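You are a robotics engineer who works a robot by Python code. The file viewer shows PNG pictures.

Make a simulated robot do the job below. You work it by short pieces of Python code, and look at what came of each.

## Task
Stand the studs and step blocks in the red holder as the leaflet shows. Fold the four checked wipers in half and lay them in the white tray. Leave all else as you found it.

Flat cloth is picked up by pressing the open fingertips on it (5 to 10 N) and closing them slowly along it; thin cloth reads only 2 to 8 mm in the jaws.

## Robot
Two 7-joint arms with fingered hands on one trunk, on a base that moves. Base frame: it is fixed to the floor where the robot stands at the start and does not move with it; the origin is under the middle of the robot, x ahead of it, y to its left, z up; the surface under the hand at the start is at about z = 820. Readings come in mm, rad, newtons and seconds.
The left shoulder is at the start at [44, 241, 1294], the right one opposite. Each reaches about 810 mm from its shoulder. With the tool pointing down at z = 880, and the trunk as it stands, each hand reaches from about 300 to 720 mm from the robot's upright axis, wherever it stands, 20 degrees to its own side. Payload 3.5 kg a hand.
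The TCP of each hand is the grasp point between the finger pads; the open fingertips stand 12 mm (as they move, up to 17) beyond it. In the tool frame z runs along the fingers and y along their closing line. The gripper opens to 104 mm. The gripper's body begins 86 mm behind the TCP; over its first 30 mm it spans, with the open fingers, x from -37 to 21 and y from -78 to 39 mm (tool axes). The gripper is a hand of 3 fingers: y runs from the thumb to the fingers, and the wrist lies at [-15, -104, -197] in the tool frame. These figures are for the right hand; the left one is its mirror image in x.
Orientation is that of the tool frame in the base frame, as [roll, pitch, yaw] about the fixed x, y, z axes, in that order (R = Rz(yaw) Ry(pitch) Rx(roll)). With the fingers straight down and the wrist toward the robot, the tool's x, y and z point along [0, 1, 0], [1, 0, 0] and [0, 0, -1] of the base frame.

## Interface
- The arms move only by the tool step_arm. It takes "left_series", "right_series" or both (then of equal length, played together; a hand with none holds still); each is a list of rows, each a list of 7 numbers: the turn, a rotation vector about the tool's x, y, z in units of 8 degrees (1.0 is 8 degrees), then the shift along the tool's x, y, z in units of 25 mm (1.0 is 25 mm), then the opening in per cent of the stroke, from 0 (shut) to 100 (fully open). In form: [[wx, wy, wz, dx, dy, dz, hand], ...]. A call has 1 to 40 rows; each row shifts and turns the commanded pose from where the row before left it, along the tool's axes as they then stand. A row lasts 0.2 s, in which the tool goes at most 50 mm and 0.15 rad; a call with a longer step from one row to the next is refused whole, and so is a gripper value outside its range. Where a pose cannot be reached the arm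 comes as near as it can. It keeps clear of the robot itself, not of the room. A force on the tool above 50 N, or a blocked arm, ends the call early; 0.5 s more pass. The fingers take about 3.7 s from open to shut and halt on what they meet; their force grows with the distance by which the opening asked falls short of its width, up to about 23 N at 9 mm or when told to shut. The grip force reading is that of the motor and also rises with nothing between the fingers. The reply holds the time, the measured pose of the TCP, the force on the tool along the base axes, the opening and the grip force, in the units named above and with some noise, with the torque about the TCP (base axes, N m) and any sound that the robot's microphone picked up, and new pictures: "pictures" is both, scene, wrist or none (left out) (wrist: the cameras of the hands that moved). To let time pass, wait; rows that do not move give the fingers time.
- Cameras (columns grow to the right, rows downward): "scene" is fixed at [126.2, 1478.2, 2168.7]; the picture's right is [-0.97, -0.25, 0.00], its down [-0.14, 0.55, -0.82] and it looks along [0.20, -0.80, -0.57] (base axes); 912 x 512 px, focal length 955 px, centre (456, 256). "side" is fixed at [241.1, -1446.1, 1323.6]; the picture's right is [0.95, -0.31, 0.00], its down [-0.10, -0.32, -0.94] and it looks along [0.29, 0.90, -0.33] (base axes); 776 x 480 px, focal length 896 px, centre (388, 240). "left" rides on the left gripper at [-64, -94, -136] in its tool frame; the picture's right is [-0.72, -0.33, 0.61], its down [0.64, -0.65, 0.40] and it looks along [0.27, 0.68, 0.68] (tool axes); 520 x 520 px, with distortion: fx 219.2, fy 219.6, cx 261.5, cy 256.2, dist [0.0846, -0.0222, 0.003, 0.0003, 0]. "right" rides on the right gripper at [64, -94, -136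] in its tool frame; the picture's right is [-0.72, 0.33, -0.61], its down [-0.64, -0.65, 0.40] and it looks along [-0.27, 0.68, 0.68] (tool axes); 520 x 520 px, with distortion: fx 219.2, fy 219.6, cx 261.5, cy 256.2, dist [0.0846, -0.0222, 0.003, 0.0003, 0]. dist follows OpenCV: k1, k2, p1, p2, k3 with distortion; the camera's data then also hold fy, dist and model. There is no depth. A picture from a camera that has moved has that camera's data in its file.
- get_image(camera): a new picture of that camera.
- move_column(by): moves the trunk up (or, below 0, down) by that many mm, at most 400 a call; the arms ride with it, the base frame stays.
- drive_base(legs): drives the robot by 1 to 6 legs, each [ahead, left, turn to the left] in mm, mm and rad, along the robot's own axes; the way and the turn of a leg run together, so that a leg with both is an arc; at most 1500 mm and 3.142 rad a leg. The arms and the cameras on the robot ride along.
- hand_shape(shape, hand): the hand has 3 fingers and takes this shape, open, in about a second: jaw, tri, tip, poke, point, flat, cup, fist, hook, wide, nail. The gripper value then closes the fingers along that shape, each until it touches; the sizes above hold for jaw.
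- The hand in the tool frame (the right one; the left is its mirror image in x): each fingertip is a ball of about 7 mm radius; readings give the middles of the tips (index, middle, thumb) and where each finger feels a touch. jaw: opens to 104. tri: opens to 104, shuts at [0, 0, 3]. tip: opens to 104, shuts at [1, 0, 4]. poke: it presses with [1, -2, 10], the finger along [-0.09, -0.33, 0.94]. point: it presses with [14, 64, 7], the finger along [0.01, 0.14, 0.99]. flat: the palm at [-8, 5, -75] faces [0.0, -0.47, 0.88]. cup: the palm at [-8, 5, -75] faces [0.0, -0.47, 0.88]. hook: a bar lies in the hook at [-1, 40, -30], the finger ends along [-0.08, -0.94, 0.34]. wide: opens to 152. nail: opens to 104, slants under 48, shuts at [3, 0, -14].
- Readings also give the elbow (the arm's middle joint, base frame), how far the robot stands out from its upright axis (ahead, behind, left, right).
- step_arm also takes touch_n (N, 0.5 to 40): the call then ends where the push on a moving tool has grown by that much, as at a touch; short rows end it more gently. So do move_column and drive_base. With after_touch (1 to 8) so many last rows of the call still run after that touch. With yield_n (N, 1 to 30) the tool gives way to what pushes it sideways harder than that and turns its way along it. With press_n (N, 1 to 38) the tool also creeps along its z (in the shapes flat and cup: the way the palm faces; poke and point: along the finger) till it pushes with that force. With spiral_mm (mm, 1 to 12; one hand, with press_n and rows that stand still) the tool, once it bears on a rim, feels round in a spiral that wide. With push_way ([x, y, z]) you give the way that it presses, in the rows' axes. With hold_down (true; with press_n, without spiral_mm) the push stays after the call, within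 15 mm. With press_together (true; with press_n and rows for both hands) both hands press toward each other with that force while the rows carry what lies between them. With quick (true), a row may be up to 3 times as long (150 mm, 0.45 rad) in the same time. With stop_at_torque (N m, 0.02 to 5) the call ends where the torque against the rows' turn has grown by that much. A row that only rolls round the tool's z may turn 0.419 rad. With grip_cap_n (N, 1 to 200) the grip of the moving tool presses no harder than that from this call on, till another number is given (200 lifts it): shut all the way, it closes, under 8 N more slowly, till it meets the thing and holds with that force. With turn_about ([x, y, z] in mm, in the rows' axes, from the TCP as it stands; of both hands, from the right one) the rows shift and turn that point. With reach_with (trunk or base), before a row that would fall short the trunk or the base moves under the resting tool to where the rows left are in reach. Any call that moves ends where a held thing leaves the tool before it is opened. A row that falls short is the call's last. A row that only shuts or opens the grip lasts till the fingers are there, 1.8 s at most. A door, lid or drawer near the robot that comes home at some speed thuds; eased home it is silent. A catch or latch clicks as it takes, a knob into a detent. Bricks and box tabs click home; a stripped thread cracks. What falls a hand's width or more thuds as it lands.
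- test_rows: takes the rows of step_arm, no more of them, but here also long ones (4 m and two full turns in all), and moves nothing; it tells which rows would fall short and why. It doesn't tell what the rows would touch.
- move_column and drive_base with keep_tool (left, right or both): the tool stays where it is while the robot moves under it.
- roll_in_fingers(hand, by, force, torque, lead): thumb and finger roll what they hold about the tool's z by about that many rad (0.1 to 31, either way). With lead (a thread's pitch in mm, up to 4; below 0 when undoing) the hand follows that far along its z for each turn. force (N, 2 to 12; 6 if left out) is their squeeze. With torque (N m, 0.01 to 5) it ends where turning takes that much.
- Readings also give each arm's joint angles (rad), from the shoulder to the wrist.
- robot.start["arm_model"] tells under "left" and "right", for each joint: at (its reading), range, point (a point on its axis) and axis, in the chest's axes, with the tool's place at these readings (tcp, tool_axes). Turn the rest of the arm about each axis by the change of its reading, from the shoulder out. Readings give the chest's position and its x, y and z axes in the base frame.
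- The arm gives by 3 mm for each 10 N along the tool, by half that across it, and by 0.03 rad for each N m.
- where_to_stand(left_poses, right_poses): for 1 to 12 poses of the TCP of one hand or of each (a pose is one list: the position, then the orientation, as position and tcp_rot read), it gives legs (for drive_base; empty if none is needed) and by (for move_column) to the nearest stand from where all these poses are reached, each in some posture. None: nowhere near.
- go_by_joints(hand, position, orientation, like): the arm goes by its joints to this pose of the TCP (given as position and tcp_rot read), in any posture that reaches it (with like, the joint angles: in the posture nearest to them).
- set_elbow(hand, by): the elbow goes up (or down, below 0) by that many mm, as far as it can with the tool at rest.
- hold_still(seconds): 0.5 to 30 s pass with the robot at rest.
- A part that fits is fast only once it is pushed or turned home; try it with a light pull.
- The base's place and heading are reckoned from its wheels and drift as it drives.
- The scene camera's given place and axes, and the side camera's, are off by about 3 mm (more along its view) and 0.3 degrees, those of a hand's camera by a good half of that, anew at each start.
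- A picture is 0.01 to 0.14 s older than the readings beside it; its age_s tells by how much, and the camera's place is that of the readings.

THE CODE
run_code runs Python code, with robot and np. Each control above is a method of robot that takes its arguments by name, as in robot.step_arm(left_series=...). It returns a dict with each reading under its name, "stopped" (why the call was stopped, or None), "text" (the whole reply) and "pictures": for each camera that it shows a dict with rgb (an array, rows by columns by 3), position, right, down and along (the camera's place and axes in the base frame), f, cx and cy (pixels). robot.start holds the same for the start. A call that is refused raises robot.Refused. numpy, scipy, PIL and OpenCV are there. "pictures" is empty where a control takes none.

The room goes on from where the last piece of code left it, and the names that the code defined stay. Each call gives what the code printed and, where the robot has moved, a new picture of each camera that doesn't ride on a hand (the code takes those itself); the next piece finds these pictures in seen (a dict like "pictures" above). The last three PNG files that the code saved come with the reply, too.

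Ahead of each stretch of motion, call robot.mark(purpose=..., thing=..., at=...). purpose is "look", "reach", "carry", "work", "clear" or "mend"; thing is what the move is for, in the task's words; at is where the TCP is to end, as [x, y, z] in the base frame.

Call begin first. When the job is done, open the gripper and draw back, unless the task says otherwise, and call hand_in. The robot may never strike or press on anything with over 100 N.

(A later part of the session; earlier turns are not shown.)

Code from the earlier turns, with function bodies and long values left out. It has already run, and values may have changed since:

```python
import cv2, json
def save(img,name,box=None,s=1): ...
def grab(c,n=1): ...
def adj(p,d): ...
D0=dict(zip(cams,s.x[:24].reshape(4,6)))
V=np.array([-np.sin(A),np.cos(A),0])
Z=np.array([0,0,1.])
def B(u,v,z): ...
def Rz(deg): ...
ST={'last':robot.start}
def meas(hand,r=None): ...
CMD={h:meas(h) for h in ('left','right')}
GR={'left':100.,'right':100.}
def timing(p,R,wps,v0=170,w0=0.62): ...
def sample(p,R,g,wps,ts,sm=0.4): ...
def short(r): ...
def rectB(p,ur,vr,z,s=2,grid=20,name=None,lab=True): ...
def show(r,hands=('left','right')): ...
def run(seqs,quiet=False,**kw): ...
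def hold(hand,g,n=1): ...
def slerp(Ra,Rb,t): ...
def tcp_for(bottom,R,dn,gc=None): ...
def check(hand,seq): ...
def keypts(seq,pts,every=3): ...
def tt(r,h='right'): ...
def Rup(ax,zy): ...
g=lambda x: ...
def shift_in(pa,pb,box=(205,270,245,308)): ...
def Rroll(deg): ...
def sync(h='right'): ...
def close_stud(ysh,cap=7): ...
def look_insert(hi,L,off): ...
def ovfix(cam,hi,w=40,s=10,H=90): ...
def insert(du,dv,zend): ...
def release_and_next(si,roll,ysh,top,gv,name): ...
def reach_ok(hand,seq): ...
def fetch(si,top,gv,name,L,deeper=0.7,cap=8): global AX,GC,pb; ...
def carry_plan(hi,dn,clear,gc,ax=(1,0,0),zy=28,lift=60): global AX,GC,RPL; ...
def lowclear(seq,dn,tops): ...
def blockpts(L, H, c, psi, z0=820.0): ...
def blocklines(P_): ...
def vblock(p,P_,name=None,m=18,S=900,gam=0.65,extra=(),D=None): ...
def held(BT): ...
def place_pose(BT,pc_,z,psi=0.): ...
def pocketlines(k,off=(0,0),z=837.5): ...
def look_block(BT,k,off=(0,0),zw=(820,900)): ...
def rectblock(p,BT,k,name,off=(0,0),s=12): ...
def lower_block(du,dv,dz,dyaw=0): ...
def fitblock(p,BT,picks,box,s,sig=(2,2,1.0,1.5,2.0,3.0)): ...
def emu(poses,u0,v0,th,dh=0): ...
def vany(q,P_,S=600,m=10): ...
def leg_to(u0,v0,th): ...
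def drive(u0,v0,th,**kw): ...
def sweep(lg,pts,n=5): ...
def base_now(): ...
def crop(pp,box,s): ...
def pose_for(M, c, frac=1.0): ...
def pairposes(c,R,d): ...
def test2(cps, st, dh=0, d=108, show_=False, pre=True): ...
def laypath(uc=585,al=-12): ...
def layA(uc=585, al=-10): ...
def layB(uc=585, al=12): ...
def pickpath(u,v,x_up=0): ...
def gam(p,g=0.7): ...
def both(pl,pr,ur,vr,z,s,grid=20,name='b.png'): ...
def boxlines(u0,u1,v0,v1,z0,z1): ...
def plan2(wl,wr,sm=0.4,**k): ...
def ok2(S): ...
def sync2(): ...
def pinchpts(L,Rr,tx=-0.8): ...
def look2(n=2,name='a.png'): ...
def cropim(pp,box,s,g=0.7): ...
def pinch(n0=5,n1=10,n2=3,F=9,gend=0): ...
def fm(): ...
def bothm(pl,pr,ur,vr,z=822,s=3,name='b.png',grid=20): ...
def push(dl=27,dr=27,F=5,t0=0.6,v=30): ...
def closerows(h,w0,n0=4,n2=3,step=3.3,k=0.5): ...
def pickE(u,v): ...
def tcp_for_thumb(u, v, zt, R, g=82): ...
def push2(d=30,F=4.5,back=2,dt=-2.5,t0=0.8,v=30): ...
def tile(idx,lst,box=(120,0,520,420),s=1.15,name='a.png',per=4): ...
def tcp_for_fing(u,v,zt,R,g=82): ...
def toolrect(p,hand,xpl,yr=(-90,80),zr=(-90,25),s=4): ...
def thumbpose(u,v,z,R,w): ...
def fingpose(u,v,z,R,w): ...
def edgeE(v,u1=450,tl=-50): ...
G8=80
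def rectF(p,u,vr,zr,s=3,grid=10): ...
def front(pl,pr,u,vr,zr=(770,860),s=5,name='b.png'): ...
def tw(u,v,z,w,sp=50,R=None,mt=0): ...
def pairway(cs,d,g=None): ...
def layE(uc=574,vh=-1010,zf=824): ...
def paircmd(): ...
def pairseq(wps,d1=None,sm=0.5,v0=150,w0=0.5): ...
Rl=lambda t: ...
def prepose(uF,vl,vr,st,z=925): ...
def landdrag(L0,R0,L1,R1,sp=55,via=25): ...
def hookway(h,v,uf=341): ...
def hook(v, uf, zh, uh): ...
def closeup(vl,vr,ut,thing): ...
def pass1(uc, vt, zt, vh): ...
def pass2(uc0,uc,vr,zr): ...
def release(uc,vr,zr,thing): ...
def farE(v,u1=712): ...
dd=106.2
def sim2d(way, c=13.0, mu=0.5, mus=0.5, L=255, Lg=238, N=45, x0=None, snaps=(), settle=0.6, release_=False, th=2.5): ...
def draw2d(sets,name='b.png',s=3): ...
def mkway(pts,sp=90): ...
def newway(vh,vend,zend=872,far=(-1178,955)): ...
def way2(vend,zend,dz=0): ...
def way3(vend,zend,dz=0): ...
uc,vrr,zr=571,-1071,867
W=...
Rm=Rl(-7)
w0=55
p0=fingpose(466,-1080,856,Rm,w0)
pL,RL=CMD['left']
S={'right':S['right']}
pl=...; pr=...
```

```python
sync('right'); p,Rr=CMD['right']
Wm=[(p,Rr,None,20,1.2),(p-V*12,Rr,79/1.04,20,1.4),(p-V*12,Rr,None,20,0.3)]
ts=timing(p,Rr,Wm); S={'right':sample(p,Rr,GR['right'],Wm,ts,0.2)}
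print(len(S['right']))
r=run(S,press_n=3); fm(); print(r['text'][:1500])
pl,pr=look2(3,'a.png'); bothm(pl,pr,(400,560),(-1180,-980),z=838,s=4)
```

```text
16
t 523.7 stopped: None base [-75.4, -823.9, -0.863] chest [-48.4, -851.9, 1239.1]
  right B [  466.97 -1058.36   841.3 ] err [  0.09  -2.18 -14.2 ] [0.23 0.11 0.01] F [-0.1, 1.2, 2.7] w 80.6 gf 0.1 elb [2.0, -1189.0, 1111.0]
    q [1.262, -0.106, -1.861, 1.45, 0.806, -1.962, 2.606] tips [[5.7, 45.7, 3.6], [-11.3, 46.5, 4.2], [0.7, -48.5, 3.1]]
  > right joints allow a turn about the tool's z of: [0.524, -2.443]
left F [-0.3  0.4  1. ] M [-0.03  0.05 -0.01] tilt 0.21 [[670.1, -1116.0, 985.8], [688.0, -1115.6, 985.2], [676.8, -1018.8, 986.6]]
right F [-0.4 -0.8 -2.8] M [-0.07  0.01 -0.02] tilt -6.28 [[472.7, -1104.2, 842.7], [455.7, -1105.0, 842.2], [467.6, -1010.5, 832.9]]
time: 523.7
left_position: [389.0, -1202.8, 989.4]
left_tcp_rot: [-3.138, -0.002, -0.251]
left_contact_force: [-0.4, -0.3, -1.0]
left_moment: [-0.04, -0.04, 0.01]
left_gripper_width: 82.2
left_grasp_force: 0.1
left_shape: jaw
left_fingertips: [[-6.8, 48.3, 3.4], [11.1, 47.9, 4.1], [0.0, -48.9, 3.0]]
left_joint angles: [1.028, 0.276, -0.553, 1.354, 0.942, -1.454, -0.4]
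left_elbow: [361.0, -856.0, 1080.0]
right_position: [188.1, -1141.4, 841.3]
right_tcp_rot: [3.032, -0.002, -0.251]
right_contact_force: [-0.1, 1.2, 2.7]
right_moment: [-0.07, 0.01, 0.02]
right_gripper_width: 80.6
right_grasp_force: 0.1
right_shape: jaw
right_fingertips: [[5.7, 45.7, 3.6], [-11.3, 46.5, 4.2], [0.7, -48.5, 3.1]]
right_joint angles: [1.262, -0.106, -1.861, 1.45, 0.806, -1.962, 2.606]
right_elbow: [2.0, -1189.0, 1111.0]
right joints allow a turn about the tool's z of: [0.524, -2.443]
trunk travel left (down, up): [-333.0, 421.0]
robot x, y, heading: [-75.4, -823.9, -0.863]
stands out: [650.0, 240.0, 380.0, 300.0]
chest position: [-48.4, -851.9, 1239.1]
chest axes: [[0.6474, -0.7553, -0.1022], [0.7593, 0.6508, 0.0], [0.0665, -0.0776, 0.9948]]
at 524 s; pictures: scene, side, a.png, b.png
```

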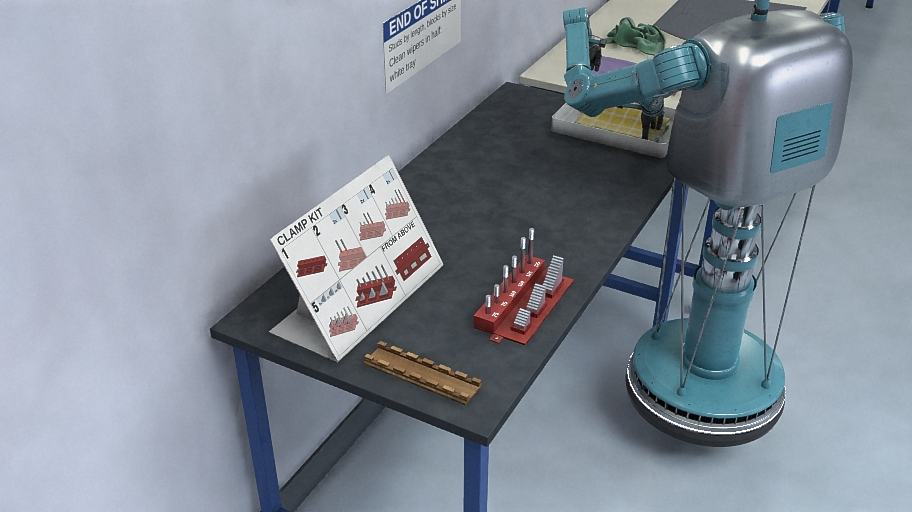

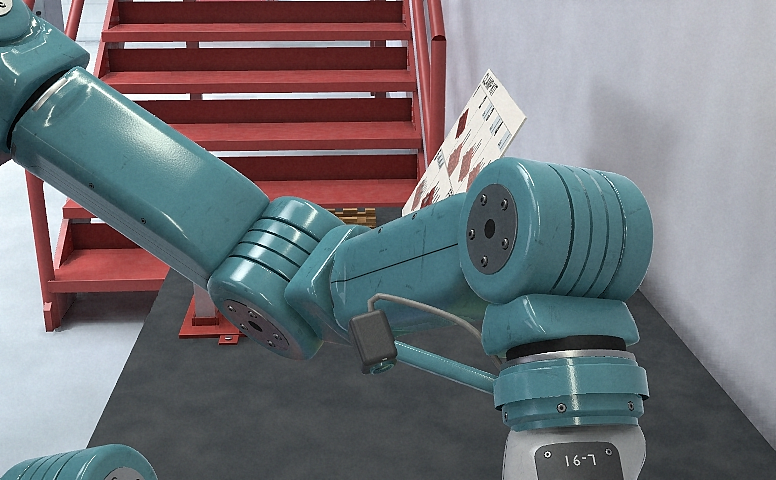

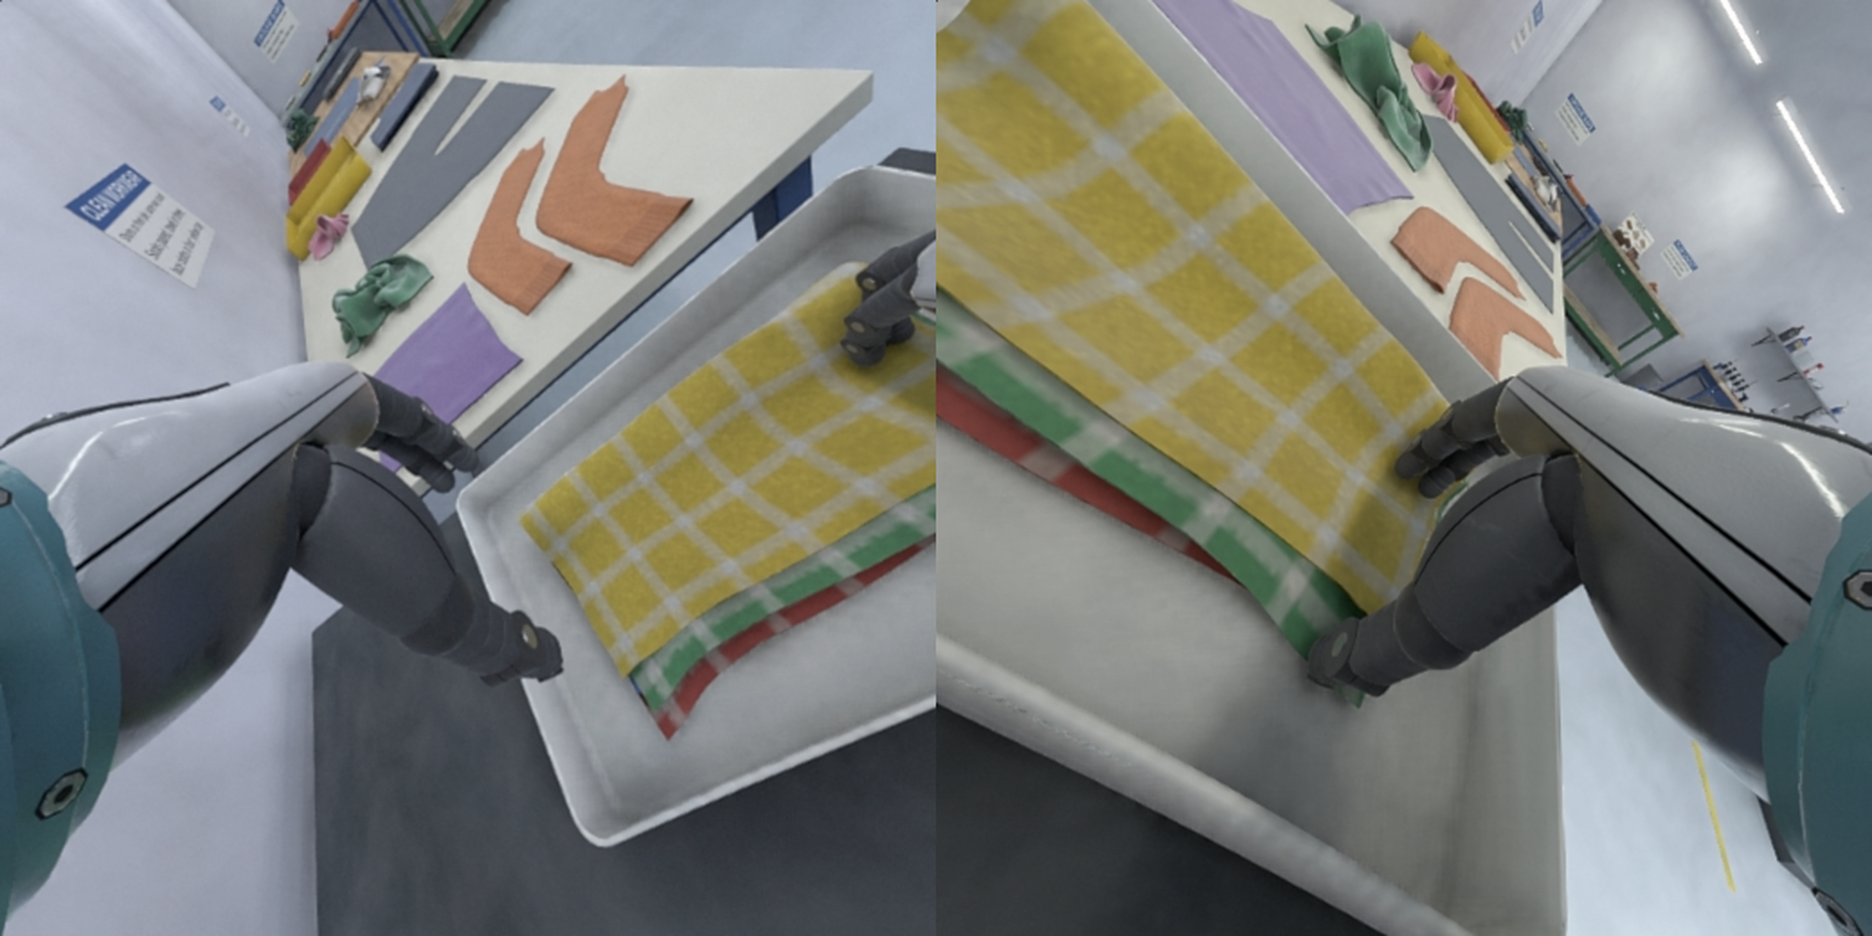

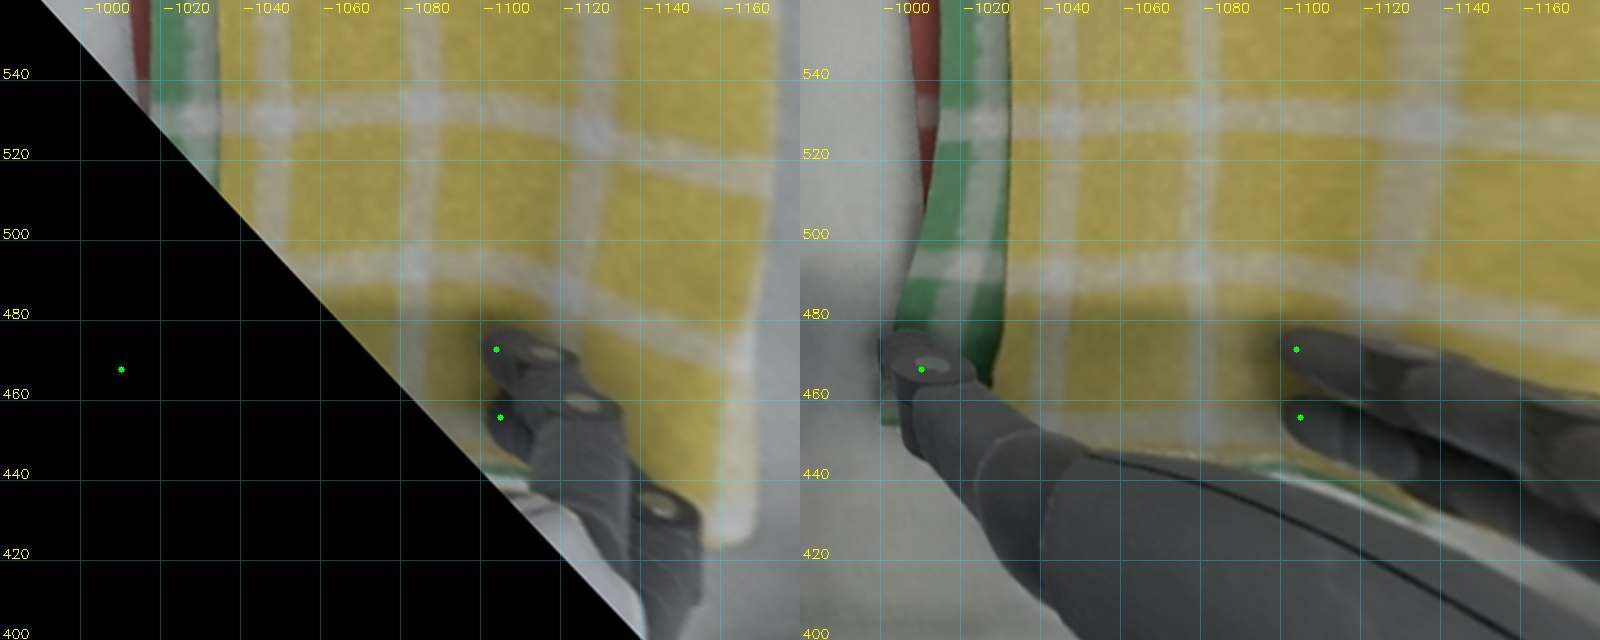

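```python
sync('right'); p,Rr=CMD['right']
pe=B(455,-1060,990)
robot.mark(purpose='clear',thing='yellow wiper',at=list(map(float,pe)))
Wm=[(p+Z*28,Rr,None,60),(pe,Rl(0),G8,140)]
ts=timing(p,Rr,Wm); S={'right':sample(p,Rr,GR['right'],Wm,ts,0.3)}
if ok2(S):
    r=run(S); fm()
    pl,pr=look2(4,'a.png'); both(pl,pr,(380,770),(-1220,-960),840,2.6,20)
    save(rectB(gam(adj(pr,D0['right'])),(420,520),(-1180,-990),837,7,10),'c.png')
```

```text
t 526.7 stopped: None base [-75.4, -823.8, -0.863] chest [-48.2, -852.1, 1238.8]
  right B [  455.21 -1058.39   988.5 ] err [ 0.6   1.51 -1.5 ] [-0.61 -0.23  0.45] F [0.1, -1.1, -0.5] w 83.8 gf 0.0 elb [2.0, -1232.0, 1240.0]
    q [1.702, -0.012, -1.766, 1.773, 1.307, -1.981, 2.721] tips [[6.7, 46.9, 3.8], [-10.5, 47.8, 3.8], [-0.3, -50.8, 3.2]]
  > right joints allow a turn about the tool's z of: [0.349, -2.094]
left F [ 0.5 -0.4  0.4] M [-0.1  -0.06  0.03] tilt 0.21 [[670.3, -1116.0, 985.9], [688.2, -1115.6, 985.3], [677.0, -1018.8, 986.7]]
right F [0.4 1.  0.5] M [ 0.12 -0.05  0.01] tilt -0.61 [[461.5, -1105.4, 985.2], [444.3, -1106.1, 985.2], [455.3, -1007.6, 984.8]]
at 527 s; pictures: scene, side, a.png, b.png, c.png
```

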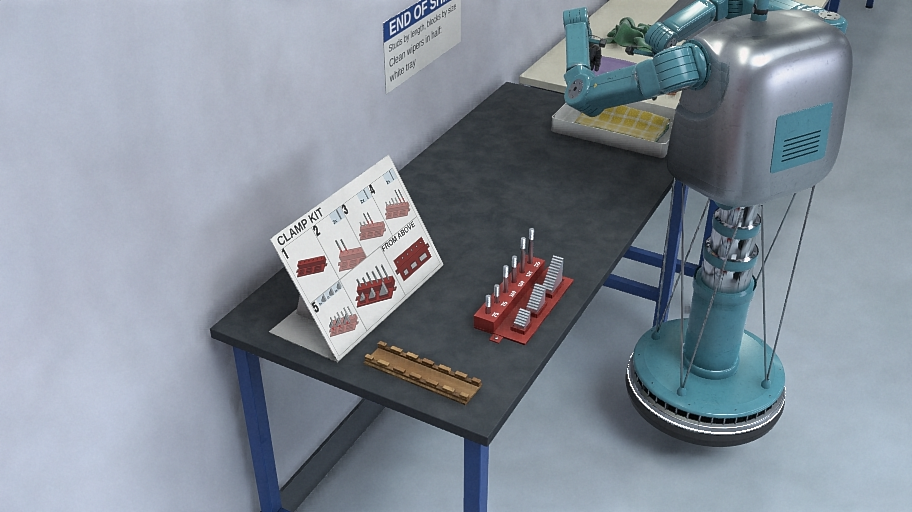

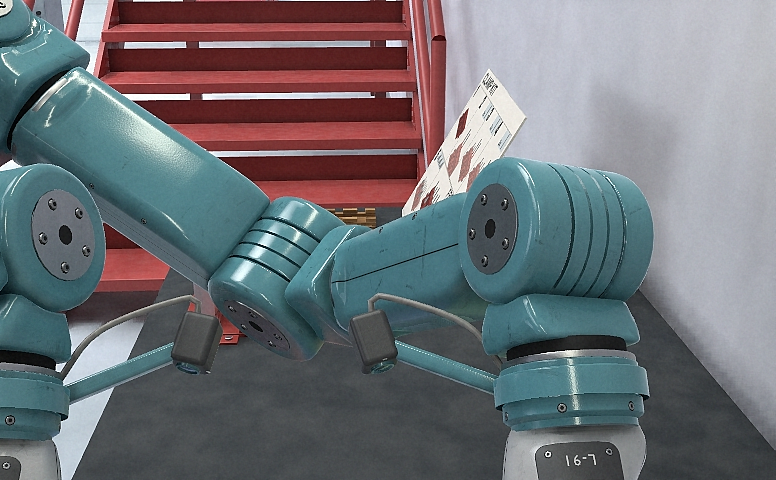

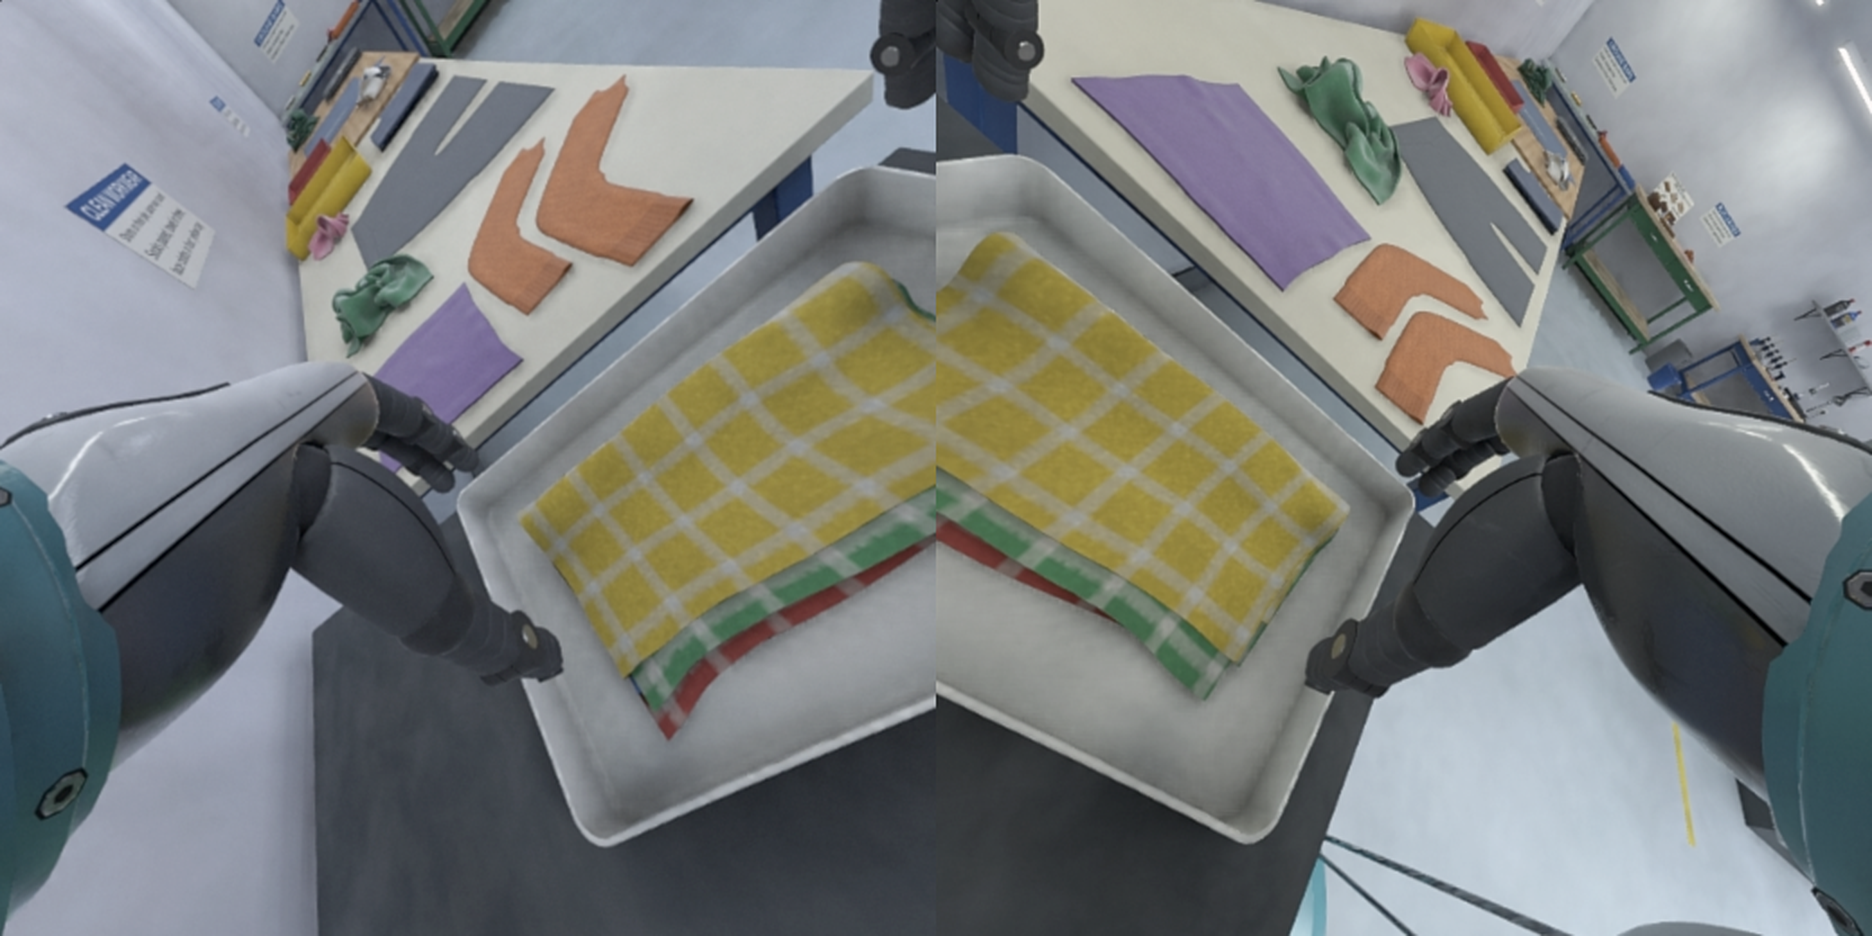

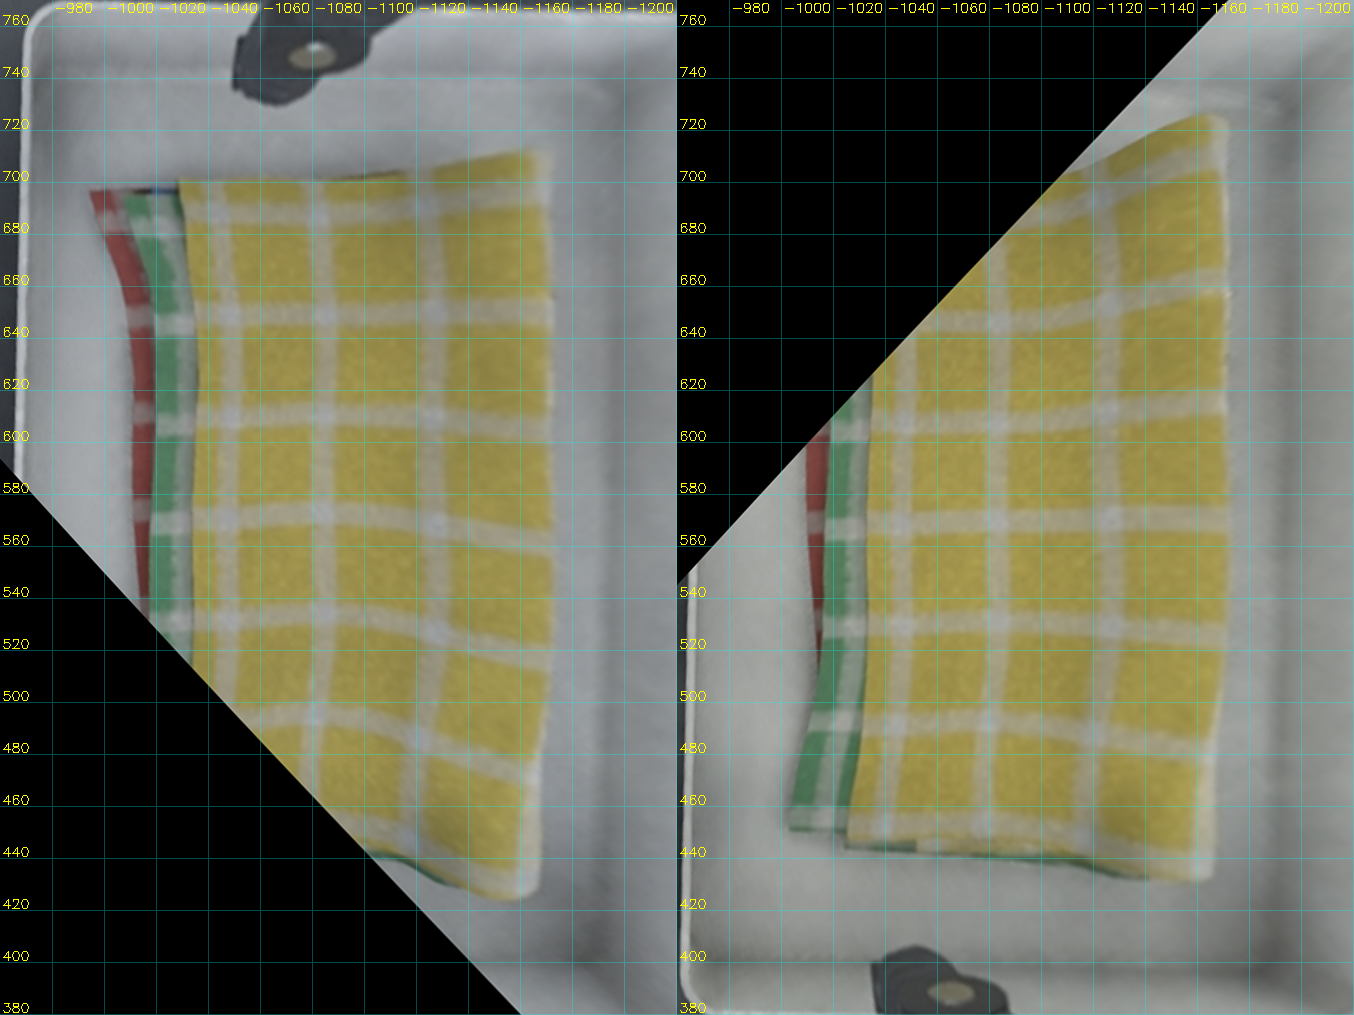

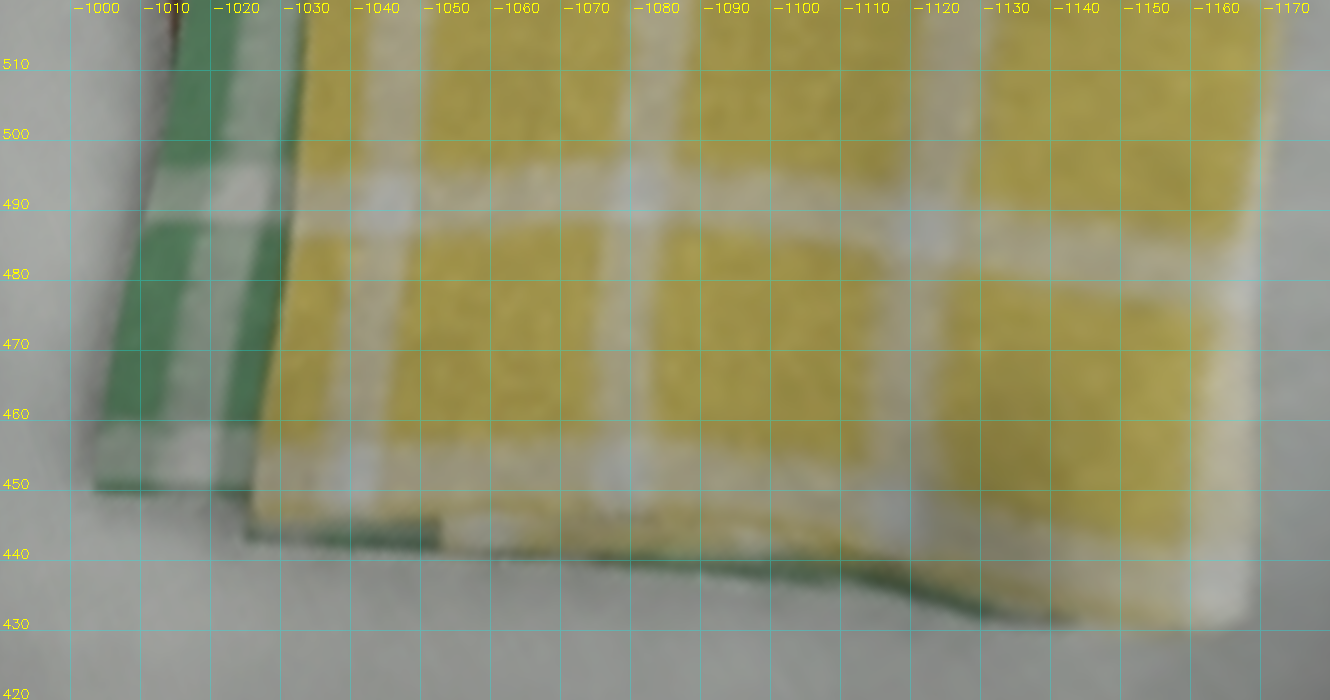

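```python
b0,h0=base_now(); back=Rz(h0)@np.array([-260.,0,0])
robot.mark(purpose='clear',thing='white tray, draw back from the bench',at=list(map(float,meas('right')[0]+back)))
r=robot.drive_base(legs=[[-260,0,0]]); ST['last']=r; sync2(); show(r)
sc2=grab('scene',5); sd2=grab('side',5)
def cr(p,x0,y0,x1,y1,k): return cv2.resize(p['rgb'][y0:y1,x0:x1],None,fx=k,fy=k,interpolation=cv2.INTER_CUBIC)
save(np.hstack([cr(sc2,455,215,595,355,5),cr(sd2,160,210,300,350,5)]),'a.png')
save(cr(sc2,530,70,720,175,7),'b.png')
s0=robot.start['pictures']['scene']['rgb']
save(np.vstack([s0,sc2['rgb']]),'c.png')
```

```text
t 528.9 stopped: None base [-239.1, -632.3, -0.864] chest [-215.0, -658.1, 1238.9]
  left B [ 466.99 -922.97  990.2 ] err [0. 0. 0.] [0. 0. 0.] F [0.6, -0.2, -1.8] w 82.2 gf 0.1 elb [195.0, -664.0, 1080.0]
    q [1.031, 0.274, -0.553, 1.353, 0.942, -1.456, -0.4] tips [[-6.8, 48.3, 3.4], [11.1, 47.9, 4.1], [0.0, -48.9, 3.0]]
  right B [ 245.2  -912.69  988.8 ] err [0. 0. 0.] [0. 0. 0.] F [0.0, -0.8, -0.1] w 83.8 gf 0.1 elb [-165.0, -1038.0, 1240.0]
    q [1.702, -0.012, -1.766, 1.773, 1.307, -1.981, 2.721] tips [[6.7, 46.9, 3.8], [-10.5, 47.8, 3.8], [-0.3, -50.8, 3.2]]
at 529 s; pictures: scene, side, a.png, b.png, c.png
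```

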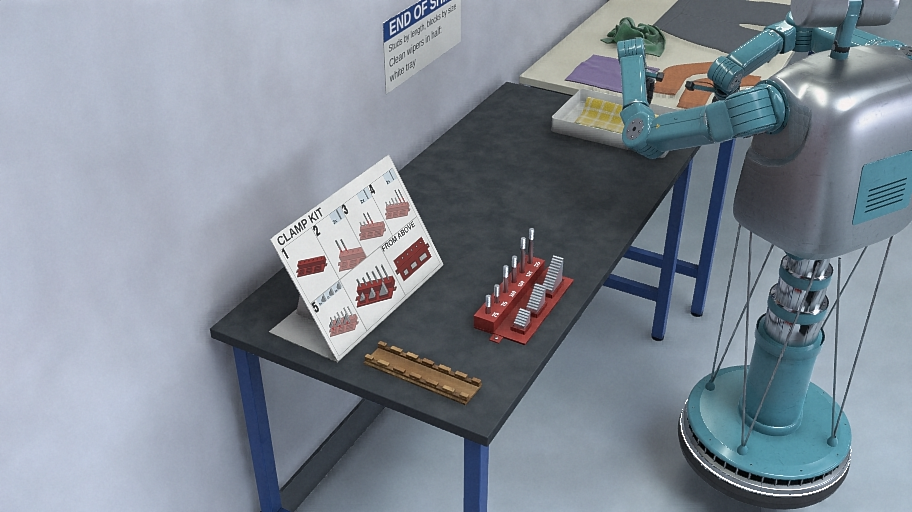

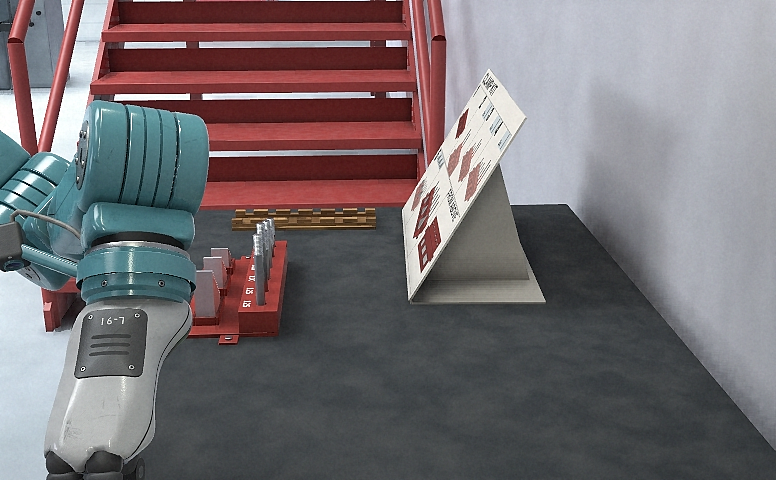

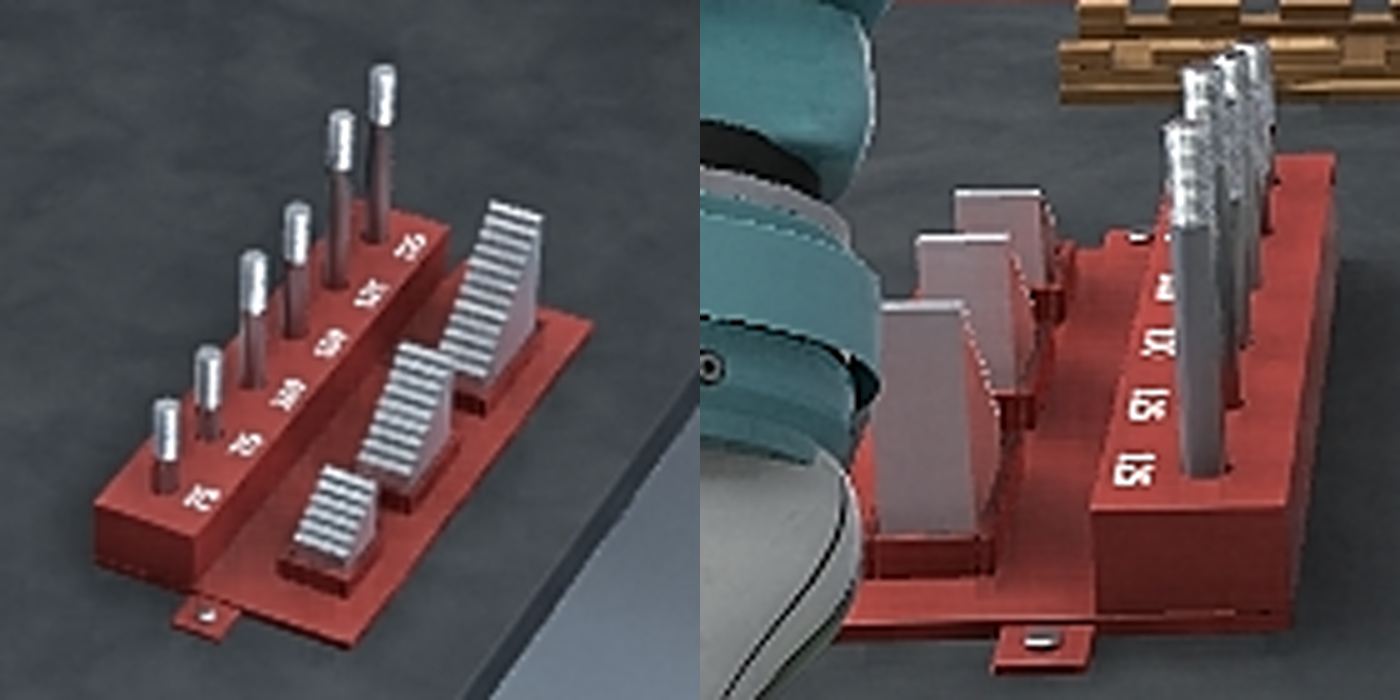

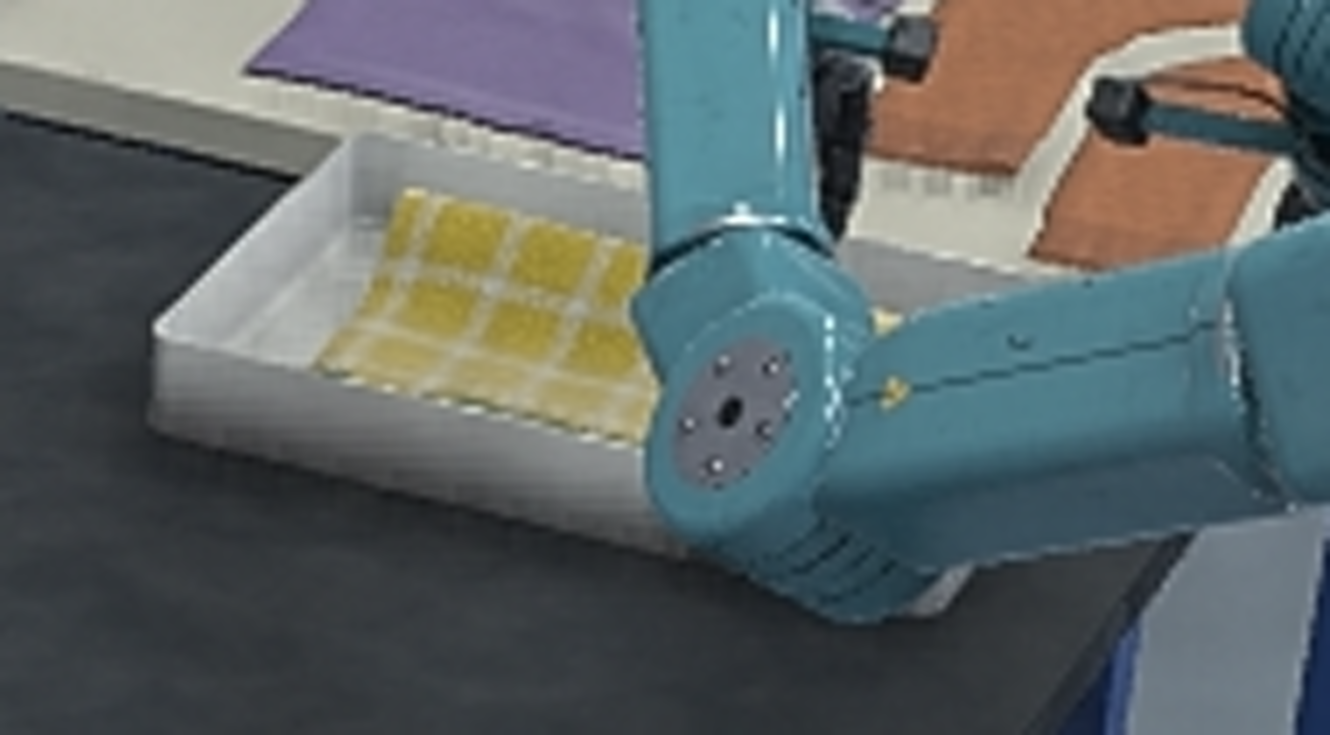

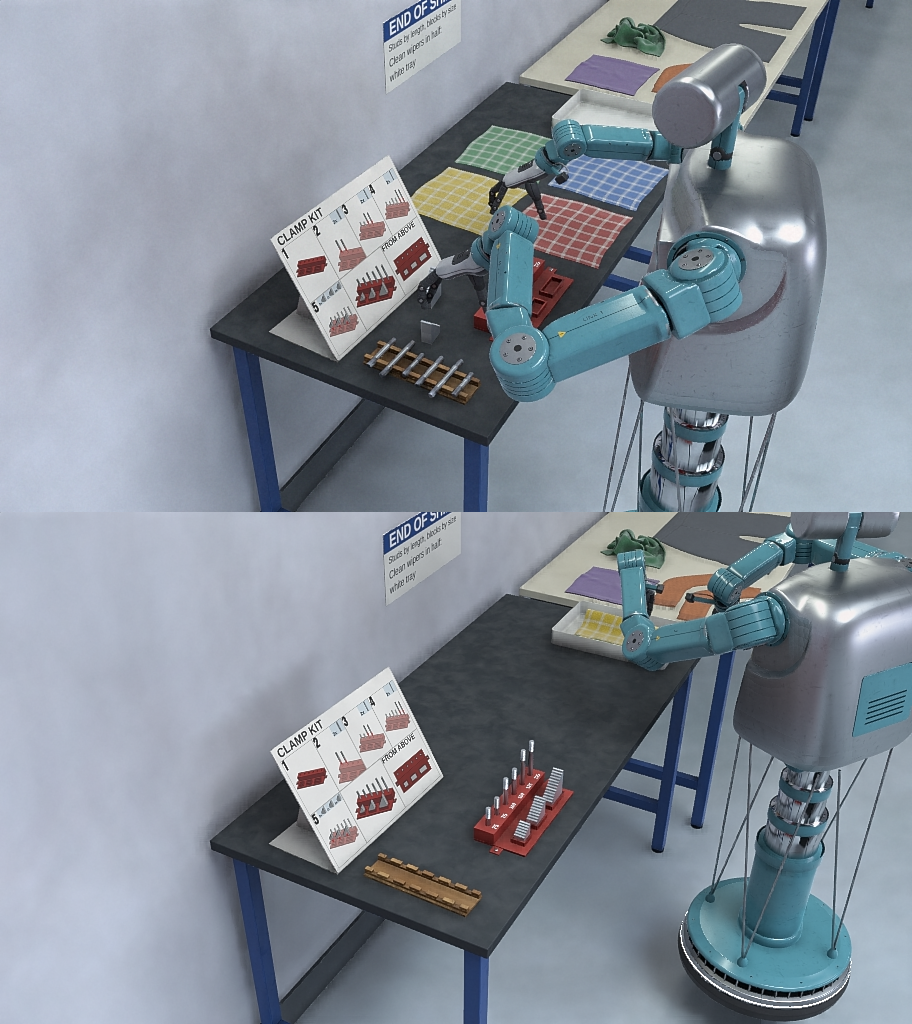

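Request:
hand_in()

```text
Handed in.
```

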